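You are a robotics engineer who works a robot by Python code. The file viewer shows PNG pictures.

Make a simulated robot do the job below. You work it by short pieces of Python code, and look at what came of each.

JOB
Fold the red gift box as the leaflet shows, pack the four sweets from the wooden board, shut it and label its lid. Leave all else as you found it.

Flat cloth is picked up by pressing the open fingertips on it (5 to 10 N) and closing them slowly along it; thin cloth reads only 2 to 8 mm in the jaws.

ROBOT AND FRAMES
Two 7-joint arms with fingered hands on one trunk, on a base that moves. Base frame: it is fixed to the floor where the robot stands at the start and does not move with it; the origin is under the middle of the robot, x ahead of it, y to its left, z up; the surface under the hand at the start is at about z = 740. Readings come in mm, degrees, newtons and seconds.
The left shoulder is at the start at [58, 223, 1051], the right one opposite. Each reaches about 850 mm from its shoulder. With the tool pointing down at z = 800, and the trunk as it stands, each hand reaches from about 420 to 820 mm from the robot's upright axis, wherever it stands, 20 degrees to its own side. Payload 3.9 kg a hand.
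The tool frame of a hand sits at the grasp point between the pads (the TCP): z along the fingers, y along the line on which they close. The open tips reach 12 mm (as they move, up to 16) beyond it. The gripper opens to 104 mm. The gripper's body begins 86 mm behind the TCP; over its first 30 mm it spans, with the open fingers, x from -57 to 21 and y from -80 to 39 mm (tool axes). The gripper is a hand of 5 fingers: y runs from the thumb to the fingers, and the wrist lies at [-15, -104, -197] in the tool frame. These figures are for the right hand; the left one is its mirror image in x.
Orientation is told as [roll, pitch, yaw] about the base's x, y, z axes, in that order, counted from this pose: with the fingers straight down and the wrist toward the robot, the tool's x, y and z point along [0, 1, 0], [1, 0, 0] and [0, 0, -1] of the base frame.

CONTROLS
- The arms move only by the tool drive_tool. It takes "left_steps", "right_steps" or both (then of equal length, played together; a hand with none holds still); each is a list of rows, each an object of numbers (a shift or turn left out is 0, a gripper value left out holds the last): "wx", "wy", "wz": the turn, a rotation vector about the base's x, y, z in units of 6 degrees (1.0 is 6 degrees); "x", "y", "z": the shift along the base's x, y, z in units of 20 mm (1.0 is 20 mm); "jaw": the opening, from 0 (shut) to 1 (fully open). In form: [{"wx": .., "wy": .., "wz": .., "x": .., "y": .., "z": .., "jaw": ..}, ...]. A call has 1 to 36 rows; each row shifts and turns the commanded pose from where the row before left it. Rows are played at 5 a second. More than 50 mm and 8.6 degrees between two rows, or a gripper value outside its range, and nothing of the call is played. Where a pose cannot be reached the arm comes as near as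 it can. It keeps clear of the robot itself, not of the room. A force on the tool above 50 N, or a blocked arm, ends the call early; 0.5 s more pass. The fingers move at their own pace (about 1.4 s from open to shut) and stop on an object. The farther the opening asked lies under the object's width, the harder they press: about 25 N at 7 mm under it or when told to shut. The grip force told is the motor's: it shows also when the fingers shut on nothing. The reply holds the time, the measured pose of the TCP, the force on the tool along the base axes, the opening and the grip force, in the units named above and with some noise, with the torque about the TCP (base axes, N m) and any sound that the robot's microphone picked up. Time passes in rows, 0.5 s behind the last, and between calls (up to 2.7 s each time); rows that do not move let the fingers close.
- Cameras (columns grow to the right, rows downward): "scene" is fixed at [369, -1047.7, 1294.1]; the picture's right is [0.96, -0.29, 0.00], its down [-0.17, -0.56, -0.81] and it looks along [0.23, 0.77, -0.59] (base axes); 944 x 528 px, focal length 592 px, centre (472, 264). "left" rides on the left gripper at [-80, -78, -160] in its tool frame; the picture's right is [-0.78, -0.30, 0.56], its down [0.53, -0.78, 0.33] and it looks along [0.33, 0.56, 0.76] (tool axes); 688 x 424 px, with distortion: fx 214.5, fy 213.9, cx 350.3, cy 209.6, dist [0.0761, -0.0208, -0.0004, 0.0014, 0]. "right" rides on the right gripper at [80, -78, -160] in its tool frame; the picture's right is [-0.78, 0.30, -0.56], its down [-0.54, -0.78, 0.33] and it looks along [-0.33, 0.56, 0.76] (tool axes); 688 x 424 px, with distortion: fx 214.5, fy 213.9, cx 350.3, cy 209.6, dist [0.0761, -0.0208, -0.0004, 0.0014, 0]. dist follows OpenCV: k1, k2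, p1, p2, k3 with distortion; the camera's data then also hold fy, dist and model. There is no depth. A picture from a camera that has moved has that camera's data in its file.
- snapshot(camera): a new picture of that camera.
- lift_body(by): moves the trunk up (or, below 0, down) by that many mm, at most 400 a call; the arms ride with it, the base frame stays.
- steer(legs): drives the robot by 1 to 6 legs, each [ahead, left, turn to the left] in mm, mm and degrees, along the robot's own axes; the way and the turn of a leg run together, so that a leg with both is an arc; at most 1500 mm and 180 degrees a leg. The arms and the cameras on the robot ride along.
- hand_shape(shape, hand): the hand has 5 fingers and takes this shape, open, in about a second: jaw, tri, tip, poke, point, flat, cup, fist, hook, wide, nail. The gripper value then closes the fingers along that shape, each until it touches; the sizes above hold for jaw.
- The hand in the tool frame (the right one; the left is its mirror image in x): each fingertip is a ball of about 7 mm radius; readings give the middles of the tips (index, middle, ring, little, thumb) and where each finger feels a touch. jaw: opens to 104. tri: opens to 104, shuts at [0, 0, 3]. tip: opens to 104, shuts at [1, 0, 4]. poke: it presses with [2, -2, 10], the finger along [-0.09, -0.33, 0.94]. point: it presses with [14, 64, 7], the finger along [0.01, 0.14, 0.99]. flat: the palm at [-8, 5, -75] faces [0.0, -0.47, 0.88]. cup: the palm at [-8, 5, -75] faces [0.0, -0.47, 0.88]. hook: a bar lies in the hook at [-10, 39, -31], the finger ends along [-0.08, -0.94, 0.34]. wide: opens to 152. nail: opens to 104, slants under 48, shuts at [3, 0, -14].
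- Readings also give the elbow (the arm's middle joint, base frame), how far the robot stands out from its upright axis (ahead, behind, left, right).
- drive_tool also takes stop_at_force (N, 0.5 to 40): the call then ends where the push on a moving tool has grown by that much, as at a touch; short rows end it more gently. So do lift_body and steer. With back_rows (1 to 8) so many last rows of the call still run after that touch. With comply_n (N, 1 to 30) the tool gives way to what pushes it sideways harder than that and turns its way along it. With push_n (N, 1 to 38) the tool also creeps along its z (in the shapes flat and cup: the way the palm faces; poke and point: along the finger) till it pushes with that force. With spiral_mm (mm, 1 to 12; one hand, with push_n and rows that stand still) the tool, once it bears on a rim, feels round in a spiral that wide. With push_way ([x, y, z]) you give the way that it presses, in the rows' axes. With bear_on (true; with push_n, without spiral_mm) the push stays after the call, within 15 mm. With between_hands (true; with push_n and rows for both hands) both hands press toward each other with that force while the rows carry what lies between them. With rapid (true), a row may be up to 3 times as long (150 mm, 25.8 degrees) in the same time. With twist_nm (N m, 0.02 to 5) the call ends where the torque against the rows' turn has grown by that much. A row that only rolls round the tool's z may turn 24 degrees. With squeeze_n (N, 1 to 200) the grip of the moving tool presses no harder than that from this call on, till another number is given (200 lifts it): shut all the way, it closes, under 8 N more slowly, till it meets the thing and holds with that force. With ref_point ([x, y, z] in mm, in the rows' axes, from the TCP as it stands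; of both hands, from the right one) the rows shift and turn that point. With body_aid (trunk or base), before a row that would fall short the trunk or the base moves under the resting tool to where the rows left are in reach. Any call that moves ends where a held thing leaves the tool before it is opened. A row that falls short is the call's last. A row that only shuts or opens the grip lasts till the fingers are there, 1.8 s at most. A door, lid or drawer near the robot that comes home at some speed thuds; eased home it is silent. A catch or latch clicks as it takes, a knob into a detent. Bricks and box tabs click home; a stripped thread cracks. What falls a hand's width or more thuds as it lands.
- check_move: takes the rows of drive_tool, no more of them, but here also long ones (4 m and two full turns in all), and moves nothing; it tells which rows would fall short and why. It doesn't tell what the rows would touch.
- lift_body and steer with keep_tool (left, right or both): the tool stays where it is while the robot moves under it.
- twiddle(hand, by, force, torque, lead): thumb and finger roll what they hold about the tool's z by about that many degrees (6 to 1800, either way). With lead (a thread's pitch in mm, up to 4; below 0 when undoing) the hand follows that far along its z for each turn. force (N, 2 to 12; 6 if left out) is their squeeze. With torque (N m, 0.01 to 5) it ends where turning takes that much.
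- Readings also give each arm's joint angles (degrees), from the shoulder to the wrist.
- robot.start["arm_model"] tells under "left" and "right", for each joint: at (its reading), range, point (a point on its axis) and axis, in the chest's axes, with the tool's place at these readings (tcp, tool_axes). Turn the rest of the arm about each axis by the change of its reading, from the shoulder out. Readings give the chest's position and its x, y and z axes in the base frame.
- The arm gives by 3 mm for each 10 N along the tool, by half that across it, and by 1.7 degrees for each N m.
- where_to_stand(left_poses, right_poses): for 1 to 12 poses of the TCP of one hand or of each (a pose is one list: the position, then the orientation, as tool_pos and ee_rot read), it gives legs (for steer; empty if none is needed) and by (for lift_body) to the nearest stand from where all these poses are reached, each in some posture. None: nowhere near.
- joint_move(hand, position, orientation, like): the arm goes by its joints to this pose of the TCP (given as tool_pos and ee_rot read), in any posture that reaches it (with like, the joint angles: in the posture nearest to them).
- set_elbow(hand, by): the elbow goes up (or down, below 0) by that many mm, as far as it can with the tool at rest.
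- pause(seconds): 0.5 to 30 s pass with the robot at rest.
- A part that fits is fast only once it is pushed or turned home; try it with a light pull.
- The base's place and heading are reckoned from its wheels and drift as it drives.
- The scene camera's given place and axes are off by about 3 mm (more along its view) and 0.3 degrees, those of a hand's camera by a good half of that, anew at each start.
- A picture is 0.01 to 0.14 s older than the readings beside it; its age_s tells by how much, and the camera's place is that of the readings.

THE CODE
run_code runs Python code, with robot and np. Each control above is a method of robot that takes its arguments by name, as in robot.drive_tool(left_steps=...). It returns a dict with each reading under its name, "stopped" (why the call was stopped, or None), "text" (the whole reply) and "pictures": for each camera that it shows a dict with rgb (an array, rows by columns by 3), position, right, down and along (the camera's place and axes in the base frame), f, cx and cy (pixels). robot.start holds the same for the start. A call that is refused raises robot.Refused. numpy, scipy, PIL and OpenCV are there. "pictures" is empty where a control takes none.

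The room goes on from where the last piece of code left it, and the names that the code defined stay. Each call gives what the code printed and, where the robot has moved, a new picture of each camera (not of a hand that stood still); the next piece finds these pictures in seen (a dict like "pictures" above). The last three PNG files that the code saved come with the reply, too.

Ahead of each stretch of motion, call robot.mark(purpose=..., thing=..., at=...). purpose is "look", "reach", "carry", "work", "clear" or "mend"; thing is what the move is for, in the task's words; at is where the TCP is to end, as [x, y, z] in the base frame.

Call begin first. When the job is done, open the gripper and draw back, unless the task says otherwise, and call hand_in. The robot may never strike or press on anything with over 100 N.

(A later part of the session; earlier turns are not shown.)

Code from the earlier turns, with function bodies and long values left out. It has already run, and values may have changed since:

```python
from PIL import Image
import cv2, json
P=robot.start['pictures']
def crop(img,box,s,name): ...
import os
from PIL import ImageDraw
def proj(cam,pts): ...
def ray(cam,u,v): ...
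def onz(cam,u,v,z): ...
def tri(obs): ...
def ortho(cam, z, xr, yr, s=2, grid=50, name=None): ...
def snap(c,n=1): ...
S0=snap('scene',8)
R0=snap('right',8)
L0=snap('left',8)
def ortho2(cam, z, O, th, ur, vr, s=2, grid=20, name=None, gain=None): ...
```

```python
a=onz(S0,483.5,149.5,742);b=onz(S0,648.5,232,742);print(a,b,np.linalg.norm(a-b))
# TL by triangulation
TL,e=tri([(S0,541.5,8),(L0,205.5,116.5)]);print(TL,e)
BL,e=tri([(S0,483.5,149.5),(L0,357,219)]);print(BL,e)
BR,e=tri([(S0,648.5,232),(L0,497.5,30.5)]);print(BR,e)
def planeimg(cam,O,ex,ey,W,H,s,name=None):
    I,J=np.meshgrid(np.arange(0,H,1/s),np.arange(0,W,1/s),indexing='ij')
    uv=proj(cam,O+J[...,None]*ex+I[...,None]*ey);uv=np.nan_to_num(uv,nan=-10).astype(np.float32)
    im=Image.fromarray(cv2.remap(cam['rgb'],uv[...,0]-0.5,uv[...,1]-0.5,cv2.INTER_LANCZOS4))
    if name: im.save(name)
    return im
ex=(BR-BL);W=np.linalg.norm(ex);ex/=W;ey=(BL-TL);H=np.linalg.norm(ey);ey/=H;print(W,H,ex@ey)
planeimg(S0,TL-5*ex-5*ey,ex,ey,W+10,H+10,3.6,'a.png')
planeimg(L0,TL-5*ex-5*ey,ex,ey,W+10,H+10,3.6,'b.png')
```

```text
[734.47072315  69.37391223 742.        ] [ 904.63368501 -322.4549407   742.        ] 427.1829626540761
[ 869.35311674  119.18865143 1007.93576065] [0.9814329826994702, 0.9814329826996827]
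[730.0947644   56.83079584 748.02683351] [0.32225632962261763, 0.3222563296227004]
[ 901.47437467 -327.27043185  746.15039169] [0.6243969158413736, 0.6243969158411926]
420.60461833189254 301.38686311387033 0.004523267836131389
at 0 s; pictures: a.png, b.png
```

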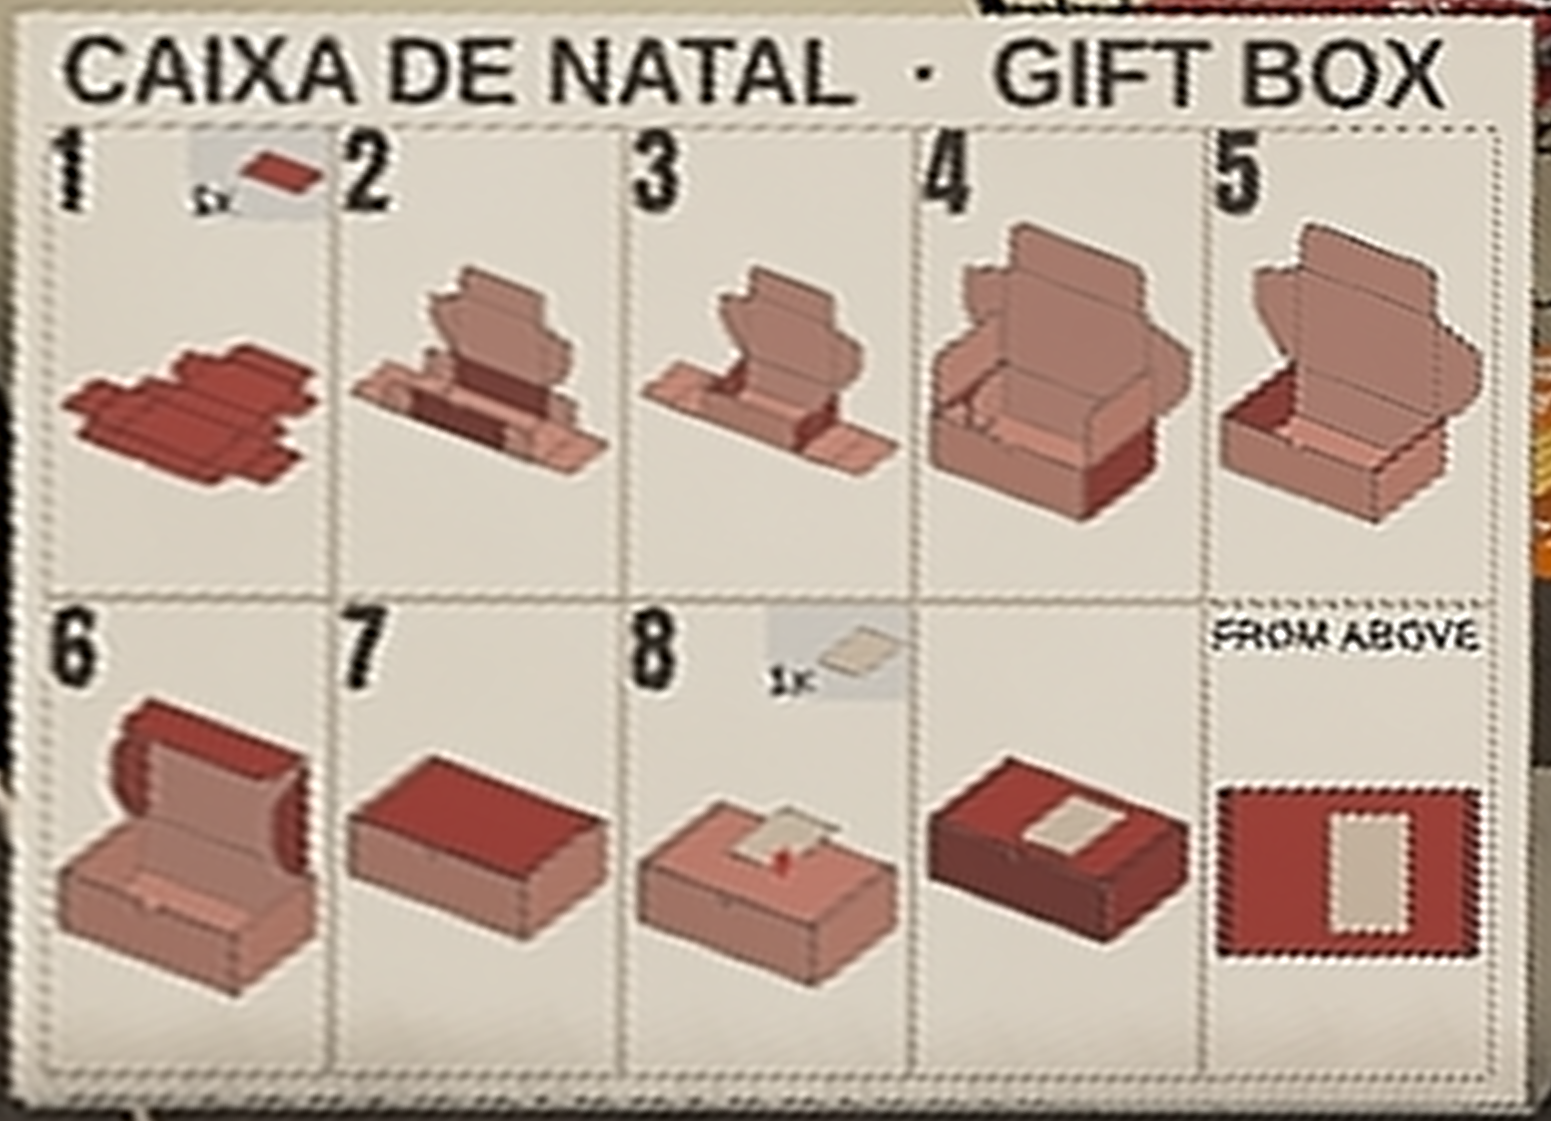

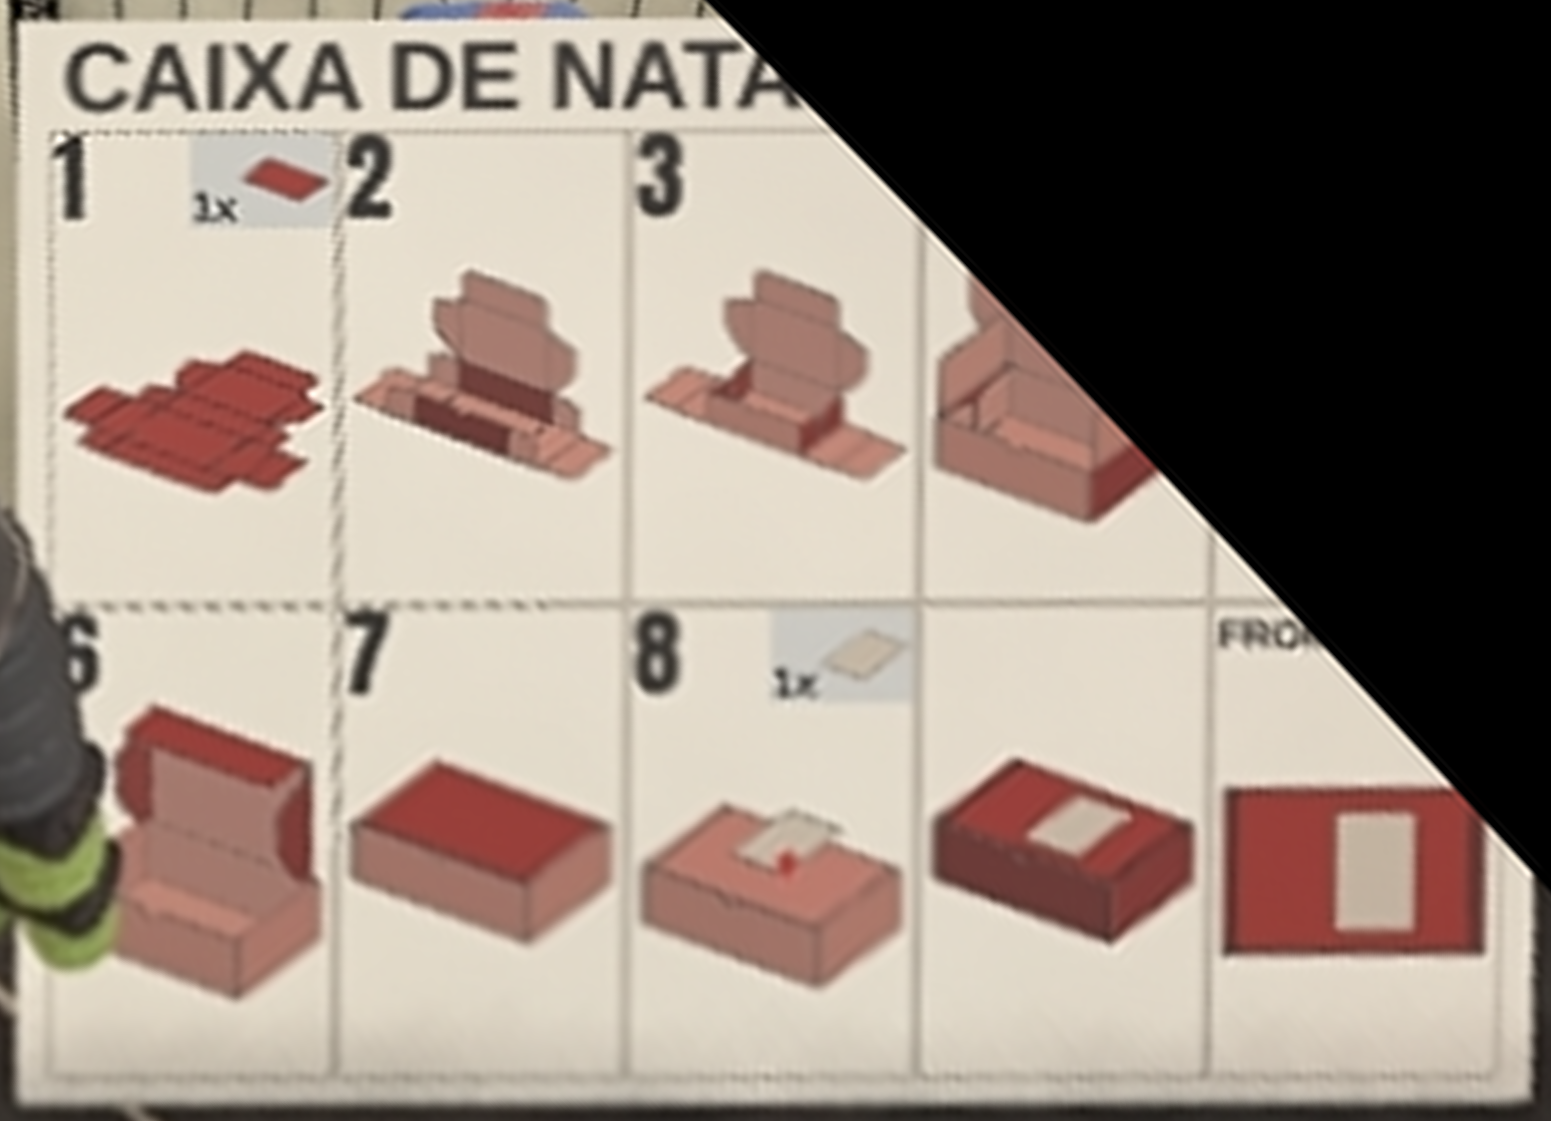

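```python
# triangulate blank points
pts={'innerL back':((393.5,234.5),(193.5,55.5)),'earBL tip':((459,243),(268,60)),'dustL':((526,217),(281.5,12.5)),'earFL':((306,315),(254,177))}
for k,(s_,r_) in pts.items():
    print(k,tri([(S0,*s_),(R0,*r_)]))
print(tri([(S0,526,217),(L0,505,129)]),tri([(R0,281.5,12.5),(L0,505,129)]))
print(tri([(S0,394.5,234.5),(L0,667,275)]),tri([(R0,193.5,55.5),(L0,667,275)]))
rim=[(170,285),(180,336),(205,375),(250,415),(300,442),(350,460),(420,473),(700,443),(760,401),(800,345),(812,300),(805,255),(780,210),(745,178),(480,107),(420,110),(300,139),(245,165)]
Q=np.array([onz(S0,u,v,742)[:2] for u,v in rim])
A=np.c_[2*Q,np.ones(len(Q))];s=np.linalg.lstsq(A,(Q**2).sum(1),rcond=None)[0];Rt=np.sqrt(s[2]+s[0]**2+s[1]**2);print(s[:2],Rt,np.round(np.linalg.norm(Q-s[:2],axis=1)-Rt))
ortho(R0,0,(-700,1500),(-2200,400),0.55,200,'a.png')
ortho(S0,0,(-700,1500),(-1000,1200),0.6,200,'b.png')
crop(R0['rgb'],(0,0,688,424),2.2,'c.png')
```

```text
innerL back (array([ 483.44351964, -218.67586528,  750.15051467]), [1.7836731696465793, 1.783673169646482])
earBL tip (array([ 582.2131741 , -270.47374624,  746.60772555]), [2.204809887147249, 2.204809887147257])
dustL (array([ 717.50372174, -225.6752603 ,  745.59941282]), [2.5498741578183264, 2.549874157818405])
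earFL (array([ 346.61373165, -373.67403155,  761.55513911]), [22.30237004588887, 22.302370045888985])
(array([ 719.51346766, -222.82649656,  746.80853398]), [0.4630486009829978, 0.4630486009830832]) (array([ 723.64247948, -224.96579664,  740.07704103]), [0.63588276159341, 0.6358827615933222])
(array([ 488.75344035, -212.62742514,  747.5338929 ]), [1.9647458792329795, 1.964745879232945]) (array([ 490.16126732, -214.87322948,  741.16802111]), [0.37391374695654755, 0.3739137469565027])
[ 656.92645924 -196.6356122 ] 526.2738322676306 [-5. -3. -1.  1.  1.  2. -0.  5.  1. -4. -4. -3.  3.  6. -5. -1.  1.  8.]
at 0 s; pictures: a.png, b.png, c.png
```

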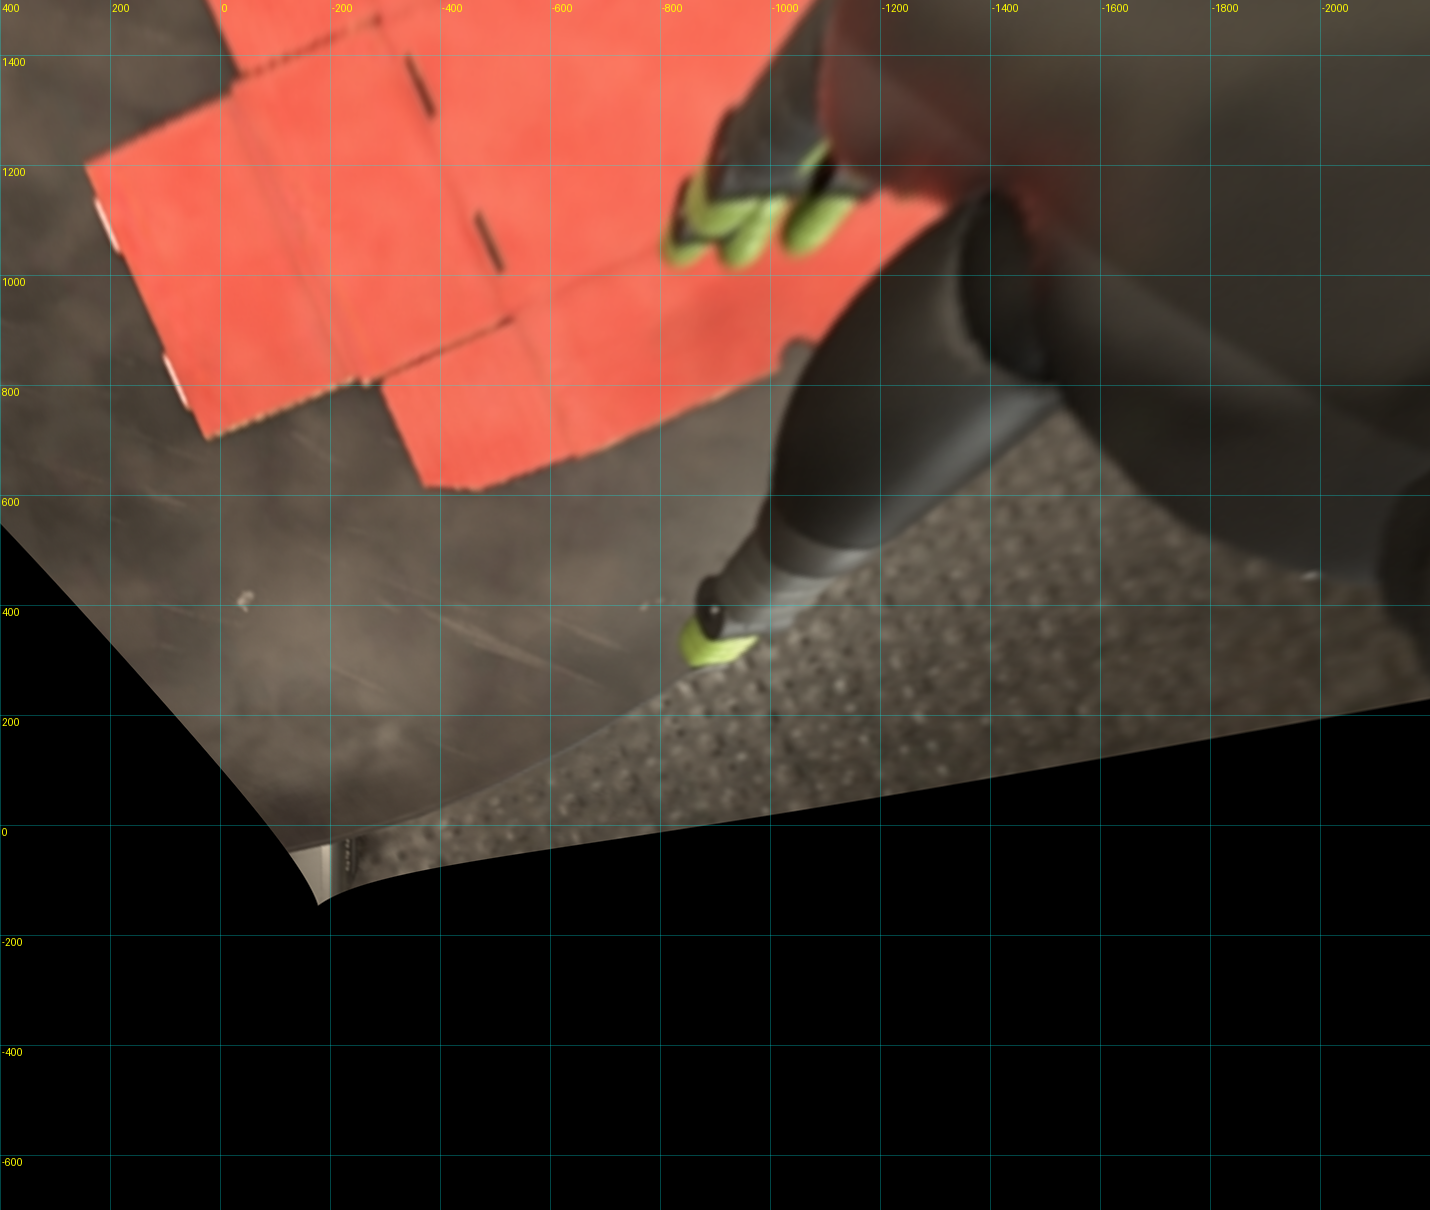

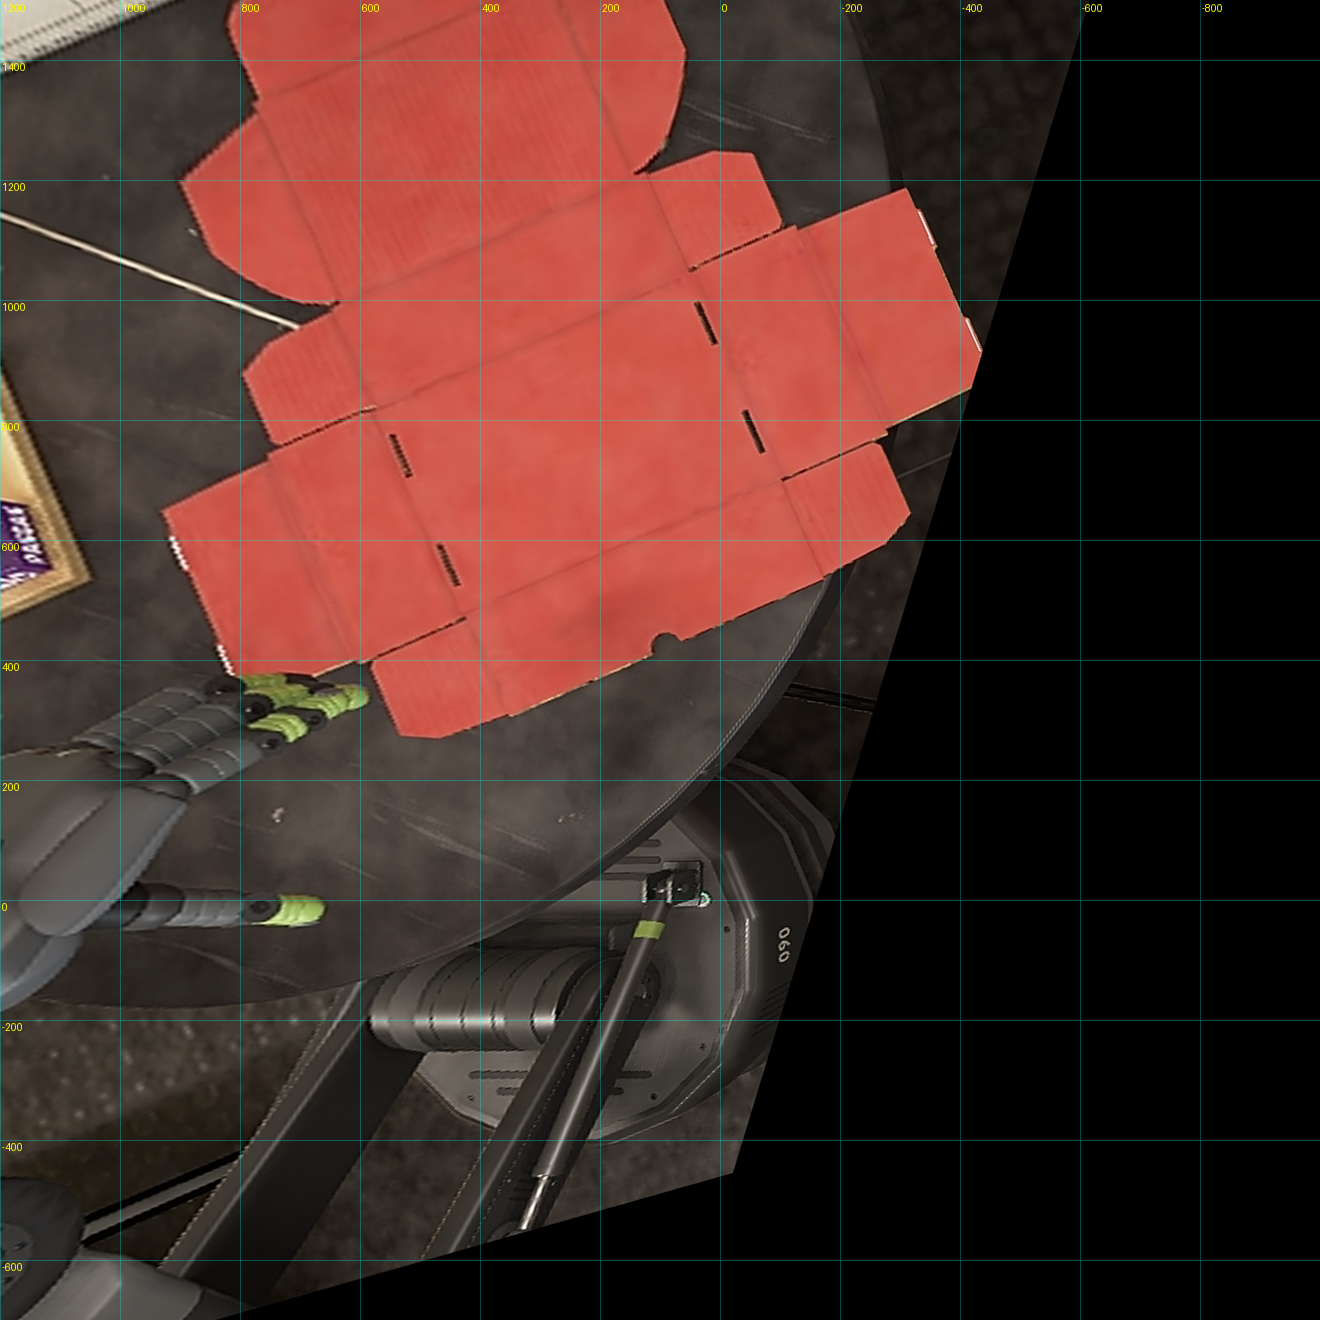

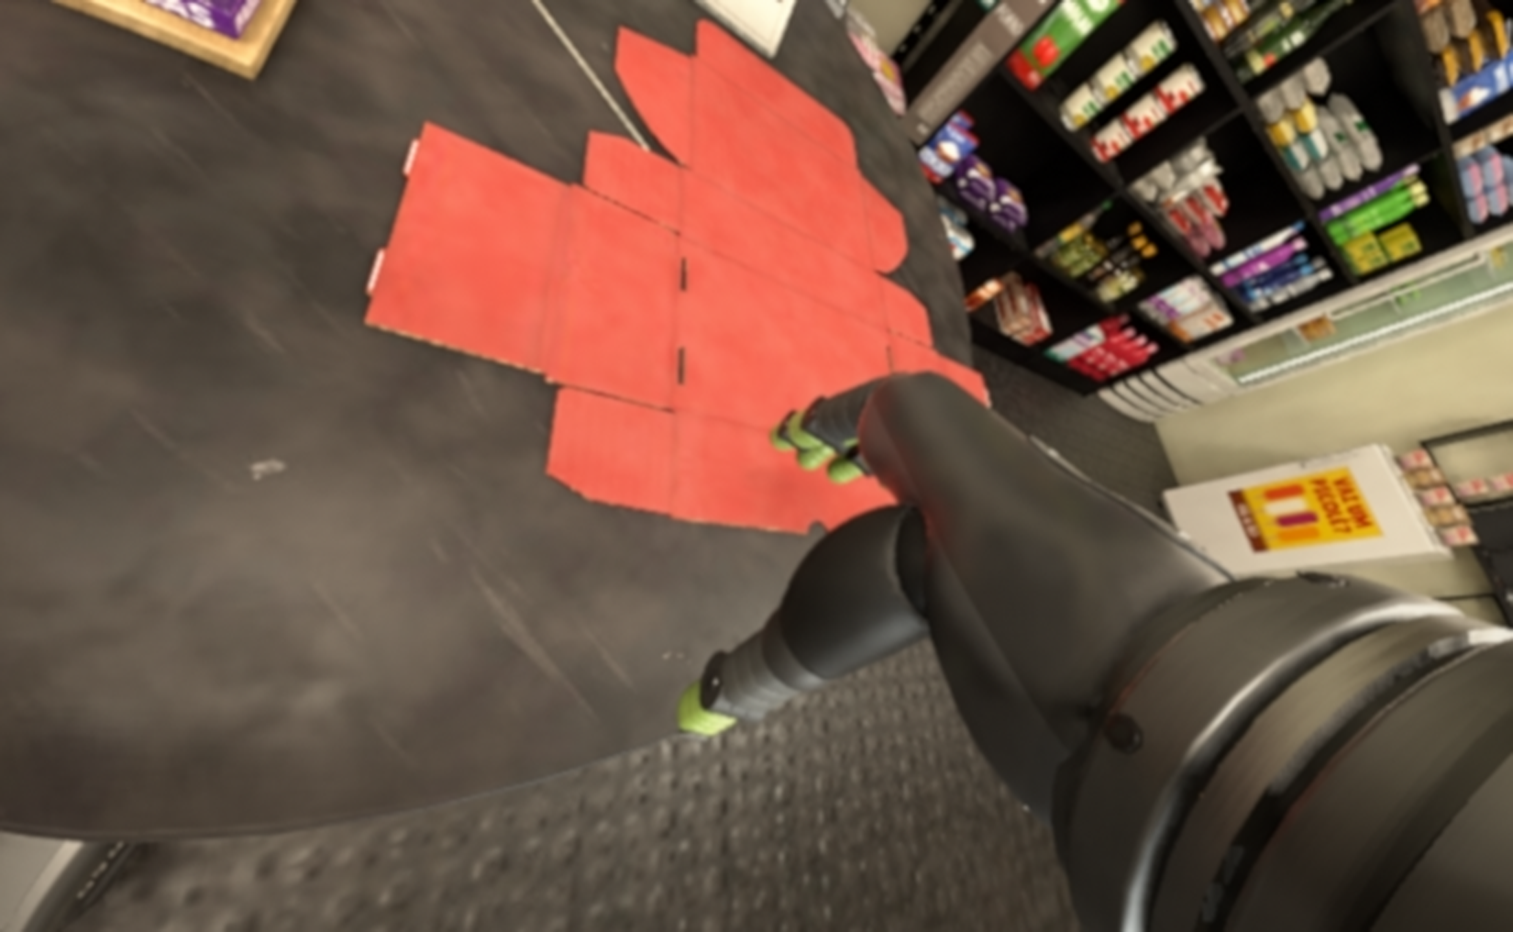

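```python
from scipy.spatial.transform import Rotation as Rot
R_0=np.array([[0,1,0],[1,0,0],[0,0,-1.]]).T
def Rof(rpy): return Rot.from_euler('xyz',rpy,degrees=True).as_matrix()@R_0
def rpyof(R): return Rot.from_matrix(R@R_0.T).as_euler('xyz',degrees=True)
st=robot.start
def drawtips(cam,st,hand,box,s,name):
    im=Image.fromarray(cam['rgb']).crop(box);im=im.resize((int(im.width*s),int(im.height*s)),Image.LANCZOS);d=ImageDraw.Draw(im)
    R=Rof(st[hand+'_ee_rot']);p=np.array(st[hand+'_tool_pos'])
    for t in st[hand+'_fingertips']:
        u,v=(proj(cam,p+R@np.array(t))-box[:2])*s;d.ellipse([u-3,v-3,u+3,v+3],outline='red')
    im.save(name)
drawtips(S0,st,'right',(60,90,350,320),5,'a.png')
drawtips(S0,st,'left',(330,0,480,100),9,'b.png')
im=planeimg(S0,np.array([50,-466.6,1150.]),np.array([1,0,0.]),np.array([0,0,-1.]),380,330,3.5)
d=ImageDraw.Draw(im,'RGBA')
for y in range(-240,121,20):
    c=(300.4+y-50)*3.5;d.line([(c,0),(c,im.height)],fill=(0,255,255,60));d.text((c+2,2),str(y),fill='yellow')
for z in range(-280,41,20):
    r=(1150-859+z)*3.5;d.line([(0,r),(im.width,r)],fill=(0,255,255,60));d.text((2,r+2),str(z),fill='yellow')
im.save('c.png')
import inspect
print([m for m in dir(robot) if not m.startswith('_')])
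```

```text
['Refused', 'start']
at 0 s; pictures: a.png, b.png, c.png
```

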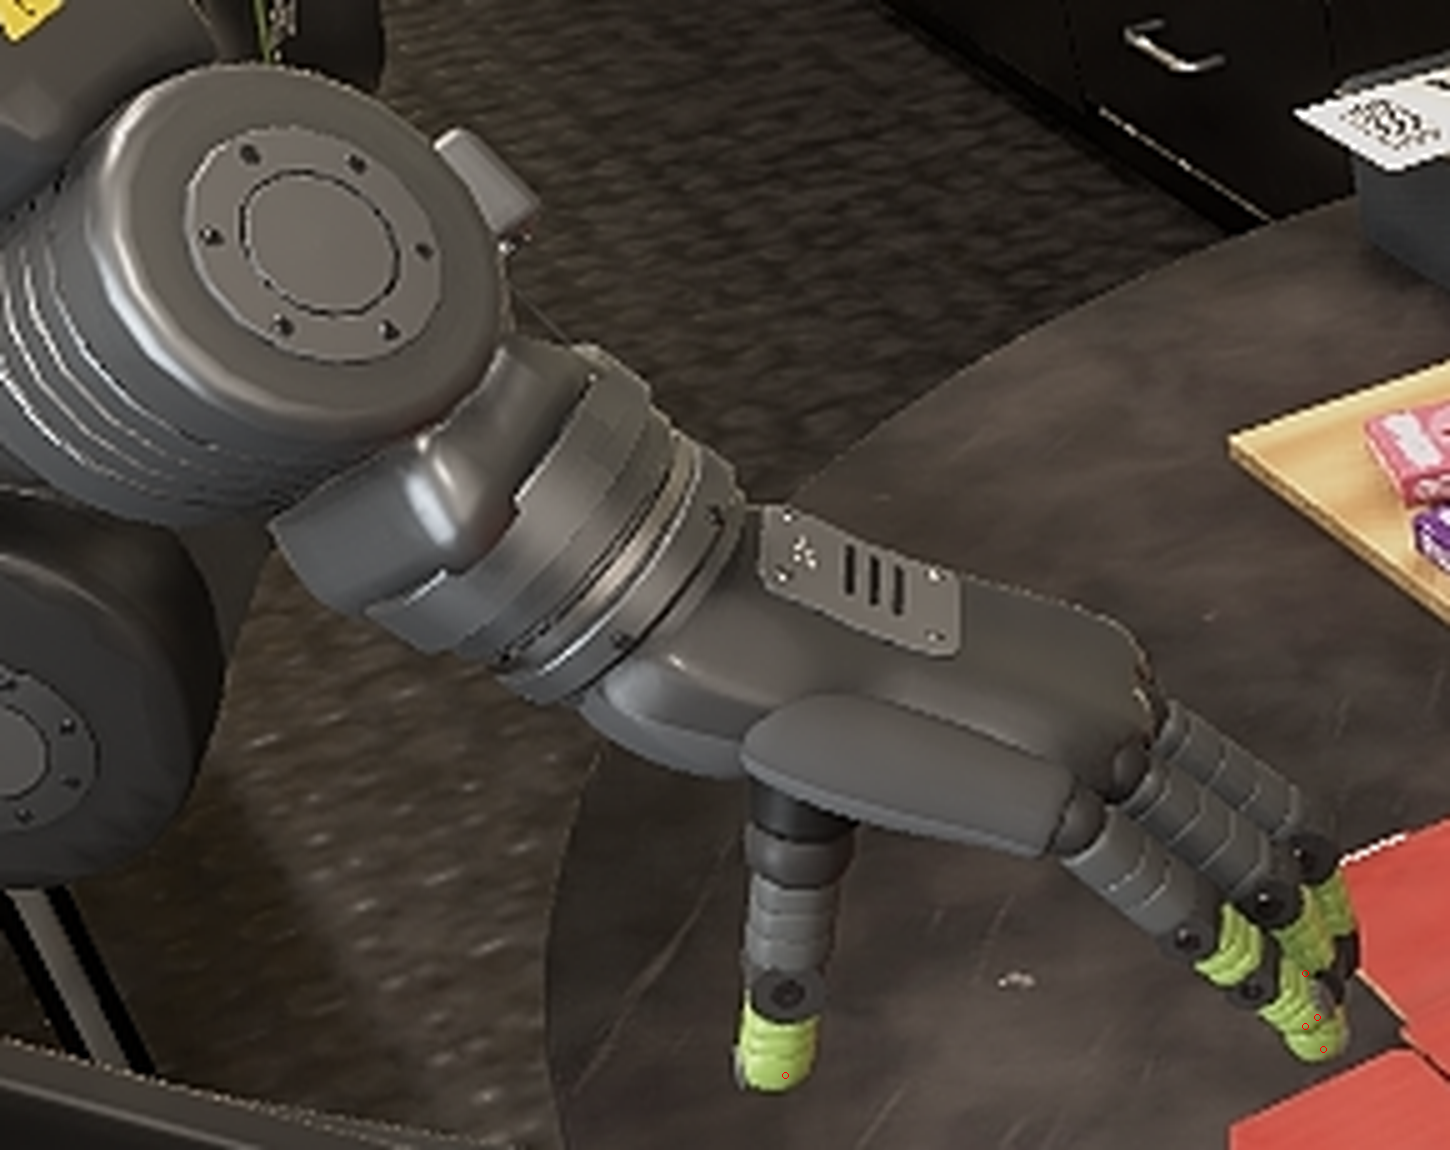

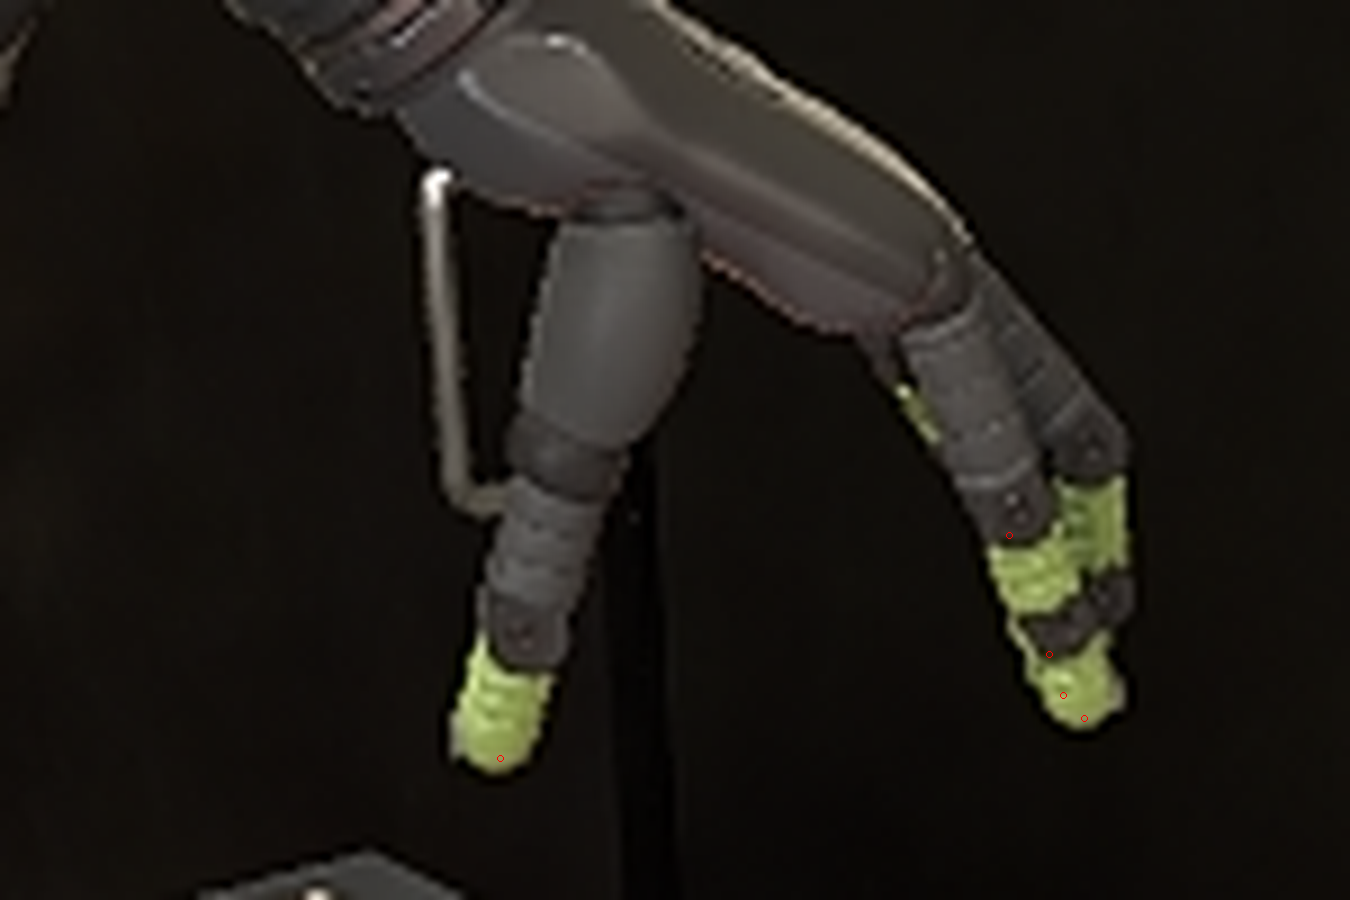

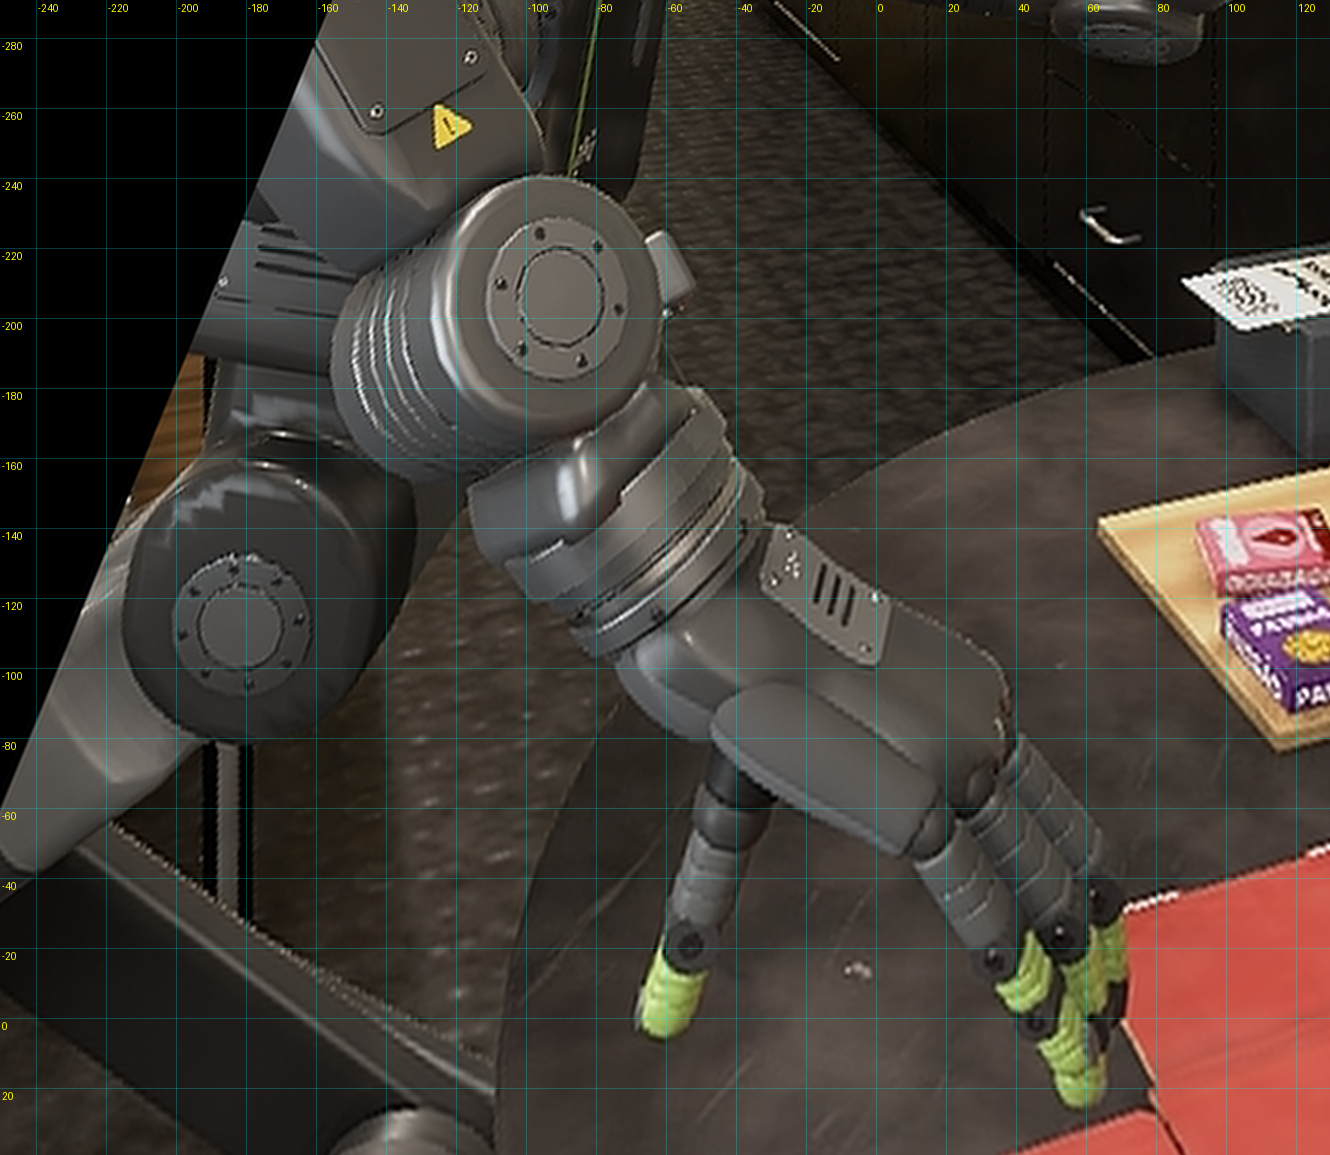

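```python
from scipy.optimize import least_squares
from scipy.spatial.transform import Slerp
AM=robot.start['arm_model']
def rv(a,deg): a=np.array(a,float);return Rot.from_rotvec(a/np.linalg.norm(a)*np.radians(deg)).as_matrix()
def Rz(d): return rv([0,0,1],d)
def Ry(d): return rv([0,1,0],d)
def Rx(d): return rv([1,0,0],d)
def rod(a,t):
    K=np.array([[0,-a[2],a[1]],[a[2],0,-a[0]],[-a[1],a[0],0]]);return np.eye(3)+np.sin(t)*K+(1-np.cos(t))*K@K
_AM={h:dict(at=np.array(m['at']),ax=np.array(m['axis'])/np.linalg.norm(m['axis'],axis=1)[:,None],pt=np.array(m['point']),tcp=np.array(m['tcp']),Rt=np.array(m['tool_axes']).T,rg=np.array(m['range'])) for h,m in AM.items()}
def fk(h,q,chest):
    m=_AM[h];R=chest[1].copy();t=chest[0].copy();pts=[];axs=[]
    for i in range(7):
        pts.append(R@m['pt'][i]+t);axs.append(R@m['ax'][i])
        Ri=rod(m['ax'][i],np.radians(q[i]-m['at'][i]));t=t+R@(m['pt'][i]-Ri@m['pt'][i]);R=R@Ri
    return R@m['tcp']+t,R@m['Rt'],np.array(pts),np.array(axs)
def chest_of(st): return (np.array(st['chest position'],float),np.array(st['chest axes'],float).T)
C0=chest_of(robot.start)
def chest_at(x,y,h,dz=0): return (Rz(h)@C0[0]+np.array([x,y,dz]),Rz(h)@C0[1])
def ik(h,p,R,chest,q0,w=0.02,iters=60,wc=0.0):
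    m=_AM[h];q=np.array(q0,float);lo,hi=m['rg'][:,0]+3,m['rg'][:,1]-3;mid=(lo+hi)/2
    for it in range(iters):
        pp,RR,pts,axs=fk(h,q,chest)
        e=np.r_[p-pp,200*Rot.from_matrix(R@RR.T).as_rotvec()]
        if np.linalg.norm(e)<0.3 and it>3: break
        J=np.vstack([np.cross(axs,pp-pts).T,200*axs.T])
        free=np.ones(7,bool)
        for _ in range(3):
            Jf=J*free
            Ji=Jf.T@np.linalg.inv(Jf@Jf.T+100*np.eye(6))
            g=-0.15*((q-mid)/(hi-lo)*2)**7*free
            dq=np.degrees(Ji@e+(np.eye(7)-Ji@Jf)@g)*free
            bad=((q>=hi)&(dq>0))|((q<=lo)&(dq<0))
            if not bad.any(): break
            free&=~bad
        s=np.abs(dq).max(); dq*=min(1,12/max(s,1e-9)); q=np.clip(q+dq,lo,hi)
    return q,np.linalg.norm(e[:3]),np.degrees(np.linalg.norm(e[3:])/200),pts
rng=np.random.default_rng(0)
def ikall(h,p,R,chest,n=14):
    out=[];rg=_AM[h]['rg']
    for i in range(n):
        q,ep,er,pts=ik(h,np.array(p,float),R,chest,rng.uniform(rg[:,0]*.8+rg[:,1]*.2,rg[:,0]*.2+rg[:,1]*.8))
        if ep<2 and er<1: out.append((np.round(q).astype(int).tolist(),np.round(pts[3]).astype(int).tolist()))
    return out
for h in('left','right'):
    p,R,pts,_=fk(h,robot.start[h+'_joint angles'],C0);print(p,rpyof(R),pts[[1,3,5,6]].round())
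def Rzy(z,y):
    z=np.array(z,float);z/=np.linalg.norm(z);y=np.array(y,float);y-=z*(y@z);y/=np.linalg.norm(y);return np.c_[np.cross(y,z),y,z]
ch=chest_at(-20,-480,0)
T=740
def bx(B,u,v,w): return np.array([B[0],B[1],T])+Rz(B[2])@np.array([u,v,w],float)
B0=(534,-503,23.5);B1=(455,-520,-14);B2=(520,-470,0)
tests={
'L hold B0':('left',bx(B0,-10,100,12),Rz(B0[2]-90)@R_0),
'L hold B1':('left',bx(B1,-10,100,12),Rz(B1[2]-90)@R_0),
'R fork lid':('right',bx(B1,230,-165,45),Rz(B1[2])@Rzy([0.2,1,-0.2],[0,0,-1])),
'R fork lid up':('right',bx(B1,10,-150,130),Rz(B1[2])@Rzy([0,1,-0.2],[1,0,0.2])),
'R front flat':('right',bx(B1,-200,-190,-20),Rz(B1[2]+45)@R_0),
'R side':('right',bx(B2,0,-122,40),Rz(90)@R_0),
'R side out':('right',bx(B2,0,-340,0),Rz(90)@R_0),
'L side':('left',bx(B2,0,122,40),Rz(-90)@R_0),
}
for k,(h,p,R) in tests.items():
    print(k,p.round());
    for s in ikall(h,p,R,ch)[:5]: print('    ',s)
```

```text
[583.32913902  -6.70976363 935.75235563] [-0.03537036 -0.00036723  0.01370594] [[  59.  223. 1052.]
 [ 379.  252.  983.]
 [ 479.    8. 1133.]
 [ 512.    8. 1089.]]
[ 300.61494713 -464.27417028  861.26968182] [0.02117585 0.09557981 0.00803413] [[  59. -223. 1052.]
 [  29. -429. 1306.]
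 [ 196. -479. 1059.]
 [ 229. -479. 1015.]]
L hold B0 [ 485. -415.  752.]
     ([113, 33, -128, 100, 104, -22, -10], [319, -94, 1106])
     ([38, -9, -2, 100, 27, -108, -49], [209, -308, 776])
     ([48, 22, -34, 100, -123, 84, 158], [242, -142, 821])
     ([48, 22, -34, 100, 57, -84, -22], [242, -144, 820])
     ([118, 29, -136, 100, -64, 16, 163], [322, -112, 1132])
L hold B1 [ 469. -421.  752.]
     ([73, 31, -68, 87, 98, -74, -57], [302, -103, 929])
     ([57, 21, -40, 87, 78, -93, -58], [277, -154, 851])
     ([115, 24, -134, 87, -23, 41, 94], [338, -139, 1118])
     ([85, 33, -87, 87, -70, 63, 120], [315, -93, 983])
     ([54, 17, -34, 87, 73, -98, -59], [271, -174, 836])
R fork lid [ 638. -736.  785.]
     ([58, 37, -29, 63, -97, 79, -61], [250, -893, 887])
     ([85, 49, -89, 63, -55, 54, -68], [260, -939, 995])
     ([54, 24, -3, 63, 60, -92, 114], [261, -837, 850])
     ([55, 11, 19, 63, 37, -103, 105], [282, -773, 842])
     ([60, 40, -36, 63, 88, -75, 119], [249, -904, 899])
R fork lid up [ 428. -668.  870.]
     ([33, 81, -56, 124, 80, 20, 59], [76, -1024, 994])
     ([0, 70, -17, 124, 43, 6, 89], [39, -1008, 931])
     ([0, 70, -17, 124, 43, 6, 90], [39, -1008, 930])
     ([-53, 111, 16, 124, 94, 45, 56], [155, -1008, 1091])
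     ([12, -5, 32, 124, -106, 79, -161], [68, -686, 725])
R front flat [ 215. -656.  720.]
R side [ 520. -592.  780.]
     ([74, 35, -63, 82, 96, -74, -52], [294, -877, 942])
     ([119, 28, -138, 82, -18, 41, 98], [323, -844, 1136])
     ([55, 16, -22, 82, 66, -101, -56], [278, -787, 844])
     ([53, 10, -13, 82, 57, -108, -59], [276, -754, 831])
     ([84, 38, -79, 82, -73, 65, 127], [301, -889, 983])
R side out [ 520. -810.  740.]
     ([-61, 144, 17, 66, 6, 60, 61], [297, -893, 1124])
     ([104, 51, -122, 66, -33, 64, 82], [259, -947, 1059])
     ([80, 54, -78, 66, 118, -76, -86], [238, -955, 985])
     ([78, 53, -75, 66, -64, 77, 95], [237, -954, 979])
     ([-63, 139, 26, 66, -5, 59, 67], [286, -911, 1111])
L side [ 520. -348.  780.]
     ([79, 39, -70, 82, -77, 71, 125], [290, -65, 963])
     ([55, 18, -20, 82, 66, -103, -58], [275, -165, 843])
     ([75, 38, -65, 82, 99, -74, -54], [288, -70, 949])
     ([82, 40, -75, 82, 106, -68, -55], [292, -63, 975])
     ([58, 24, -30, 82, 75, -95, -55], [277, -132, 864])
at 0 s; pictures: none, as the robot has not moved
```

```python
# rim on the near right side, scene camera, plane z=745 (apparent)
im=ortho(S0,745,(100,1000),(-800,-250),2,50,'a.png')
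f_=np.array([0,.882,.471]);n_=np.array([0,-.471,.882])
def Rflat(head,slope,roll=0):
    # palm down, fingers along heading (deg), sloping down by slope
    return Rz(head)@Ry(slope)@Rx(roll)@Ry(-28.1)@R_0
print(Rflat(0,0)@f_,Rflat(0,0)@n_)
tipF=np.array([-5,106,-19.])
def tc(p,R,t=tipF): return p-R@t
for stand in [(-10,-500,0),(-10,-560,0)]:
  ch=chest_at(*stand);print('STAND',stand)
  Bf=(505,-545,23.5);B1=(460,-525,-15)
  tests={}
  for hd,sl in((20,25),(35,25)):
    R=Rflat(Bf[2]+hd,sl);tests['front %d %d'%(hd,sl)]=('right',tc(bx(Bf,-140,-95,-20),R),R)
    tests['front end %d %d'%(hd,sl)]=('right',tc(bx(Bf,-55,-80,60),R),R)
  for hd,sl in((60,10),(75,10),(60,0)):
    R=Rflat(B1[2]+hd,sl);tests['lid %d %d'%(hd,sl)]=('right',tc(bx(B1,240,-165,-20),R),R)
  R=Rflat(B1[2]+90,10);tests['lid45']=('right',tc(bx(B1,190,-120,85),R),R)
  R=Rflat(B1[2]+90,10);tests['lid90']=('right',tc(bx(B1,105,-120,125),R),R)
  R=Rflat(B1[2]+90,10);tests['lid120']=('right',tc(bx(B1,40,-120,115),R),R)
  B2=(520,-470,0)
  R=Rflat(90,20);tests['side']=('right',tc(bx(B2,0,-260,-25),R),R)
  for k,(h,p,R) in tests.items():
    print(k,p.round());
    for s in sorted(ikall(h,p,R,ch,16),key=lambda s:abs(s[0][5]))[:3]: print('    ',s)
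```

```text
[ 9.99882492e-01  0.00000000e+00 -4.92746588e-05] [-4.92746588e-05  0.00000000e+00 -9.99882492e-01]
STAND (-10, -500, 0)
front 20 25 [ 335. -756.  695.]
     ([105, 84, -136, 131, 42, -22, 26], [97, -1048, 1042])
     ([36, 85, -64, 131, -130, 27, -164], [77, -1048, 1016])
     ([11, 83, -36, 131, -128, 30, -169], [66, -1047, 1002])
front end 20 25 [ 407. -709.  775.]
     ([-34, 143, 4, 129, -35, -14, 144], [242, -921, 1229])
     ([-38, 127, 17, 129, -147, 14, -113], [210, -982, 1174])
     ([-38, 127, 17, 129, -146, 14, -114], [210, -983, 1173])
front 35 25 [ 355. -775.  695.]
     ([-48, 107, 15, 121, -70, 11, 137], [145, -1035, 1091])
     ([-43, 127, -2, 121, 73, 12, 3], [217, -985, 1156])
     ([-49, 106, 18, 121, 106, -13, -40], [140, -1037, 1084])
front end 35 25 [ 427. -727.  775.]
     ([-36, 135, 9, 118, 19, 9, 73], [230, -953, 1201])
     ([-36, 137, 8, 118, 30, 10, 63], [233, -946, 1206])
     ([-48, 116, 33, 118, -70, 21, 153], [190, -1012, 1121])
lid 60 10 [ 579. -810.  669.]
     ([93, 55, -126, 74, 14, 23, 68], [247, -982, 1018])
     ([94, 55, -128, 74, 17, 23, 66], [249, -981, 1020])
     ([97, 53, -132, 74, -157, -24, -119], [255, -978, 1027])
lid 75 10 [ 597. -826.  669.]
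     ([83, 48, -109, 50, -8, 49, 76], [270, -955, 978])
     ([94, 43, -138, 50, -160, -50, -117], [295, -937, 1012])
     ([95, 42, -141, 50, -156, -51, -118], [298, -934, 1015])
lid 60 0 [ 586. -803.  653.]
     ([58, 56, -76, 68, -16, 29, 78], [202, -983, 922])
     ([53, 55, -66, 68, -27, 30, 84], [194, -980, 908])
     ([80, 55, -114, 68, -152, -30, -130], [239, -980, 977])
lid45 [ 583. -780.  774.]
     ([104, 48, -126, 60, -6, 58, 78], [282, -955, 1057])
     ([83, 51, -85, 60, -39, 64, 94], [261, -967, 991])
     ([67, 47, -53, 60, -61, 73, 102], [253, -953, 938])
lid90 [ 501. -758.  814.]
     ([-51, 125, 29, 90, 3, 45, 74], [228, -986, 1133])
     ([-52, 124, 32, 90, 0, 45, 76], [226, -989, 1128])
     ([-63, 117, 51, 90, 161, -46, -90], [209, -1008, 1089])
lid120 [ 438. -742.  804.]
     ([-45, 116, 26, 105, -7, 36, 79], [184, -1014, 1125])
     ([-39, 124, 14, 105, 12, 37, 63], [204, -992, 1160])
     ([-37, 135, 3, 105, -147, -41, -134], [231, -955, 1197])
side [ 515. -832.  681.]
     ([98, 48, -130, 58, -14, 64, 65], [278, -957, 1030])
     ([73, 52, -80, 58, 129, -74, -99], [242, -971, 958])
     ([72, 52, -78, 58, 128, -74, -99], [242, -971, 955])
STAND (-10, -560, 0)
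front 20 25 [ 335. -756.  695.]
     ([87, 75, -117, 135, 26, -33, 47], [149, -1094, 1019])
     ([71, 76, -100, 135, -149, 35, -140], [134, -1096, 1002])
     ([56, 76, -84, 135, -146, 37, -146], [122, -1096, 986])
front end 20 25 [ 407. -709.  775.]
     ([-45, 137, 25, 131, 21, -22, 89], [259, -1000, 1181])
     ([-52, 129, 37, 131, 38, -27, 66], [245, -1032, 1138])
     ([-59, 124, 46, 131, 44, -31, 55], [235, -1048, 1109])
front 35 25 [ 355. -775.  695.]
     ([-54, 122, 17, 126, 2, -7, 75], [217, -1058, 1115])
     ([-52, 125, 14, 126, 153, 8, -75], [229, -1048, 1127])
     ([-62, 113, 30, 126, 54, -12, 17], [186, -1080, 1080])
front end 35 25 [ 427. -727.  775.]
     ([-42, 140, 19, 121, 23, 0, 76], [259, -990, 1196])
     ([-42, 139, 20, 121, -65, 1, 163], [258, -993, 1193])
     ([-47, 132, 28, 121, 89, -9, 5], [246, -1021, 1163])
lid 60 10 [ 579. -810.  669.]
     ([83, 55, -107, 81, -21, 14, 97], [243, -1040, 987])
     ([97, 50, -131, 81, 33, 15, 53], [270, -1025, 1027])
     ([96, 50, -130, 81, 32, 15, 54], [269, -1025, 1027])
lid 75 10 [ 597. -826.  669.]
     ([81, 48, -103, 60, -18, 40, 84], [269, -1013, 973])
     ([95, 42, -135, 60, 19, 40, 64], [299, -993, 1020])
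     ([78, 48, -97, 60, -24, 40, 87], [264, -1015, 964])
lid 60 0 [ 586. -803.  653.]
     ([64, 54, -86, 75, -6, 19, 72], [220, -1036, 931])
     ([70, 54, -96, 75, 11, 19, 59], [231, -1035, 947])
     ([56, 53, -73, 75, -28, 20, 87], [207, -1033, 908])
lid45 [ 583. -780.  774.]
     ([98, 48, -113, 68, -19, 50, 89], [283, -1013, 1040])
     ([91, 49, -98, 68, 148, -53, -84], [275, -1018, 1013])
     ([83, 49, -85, 68, 138, -56, -79], [269, -1018, 988])
lid90 [ 501. -758.  814.]
     ([-57, 126, 40, 96, -6, 36, 85], [241, -1041, 1119])
     ([-63, 122, 51, 96, 161, -37, -85], [232, -1052, 1096])
     ([-62, 123, 49, 96, -16, 37, 92], [234, -1050, 1099])
lid120 [ 438. -742.  804.]
     ([-48, 123, 29, 111, 0, 26, 77], [218, -1052, 1137])
     ([-63, 115, 50, 111, 150, -29, -78], [197, -1074, 1085])
     ([-41, 136, 12, 111, 36, 31, 47], [246, -1007, 1190])
side [ 515. -832.  681.]
     ([71, 51, -78, 67, -55, 67, 89], [246, -1025, 950])
     ([72, 51, -79, 67, -54, 67, 89], [247, -1025, 953])
     ([69, 50, -74, 67, -58, 69, 90], [244, -1024, 943])
at 0 s; pictures: a.png
```

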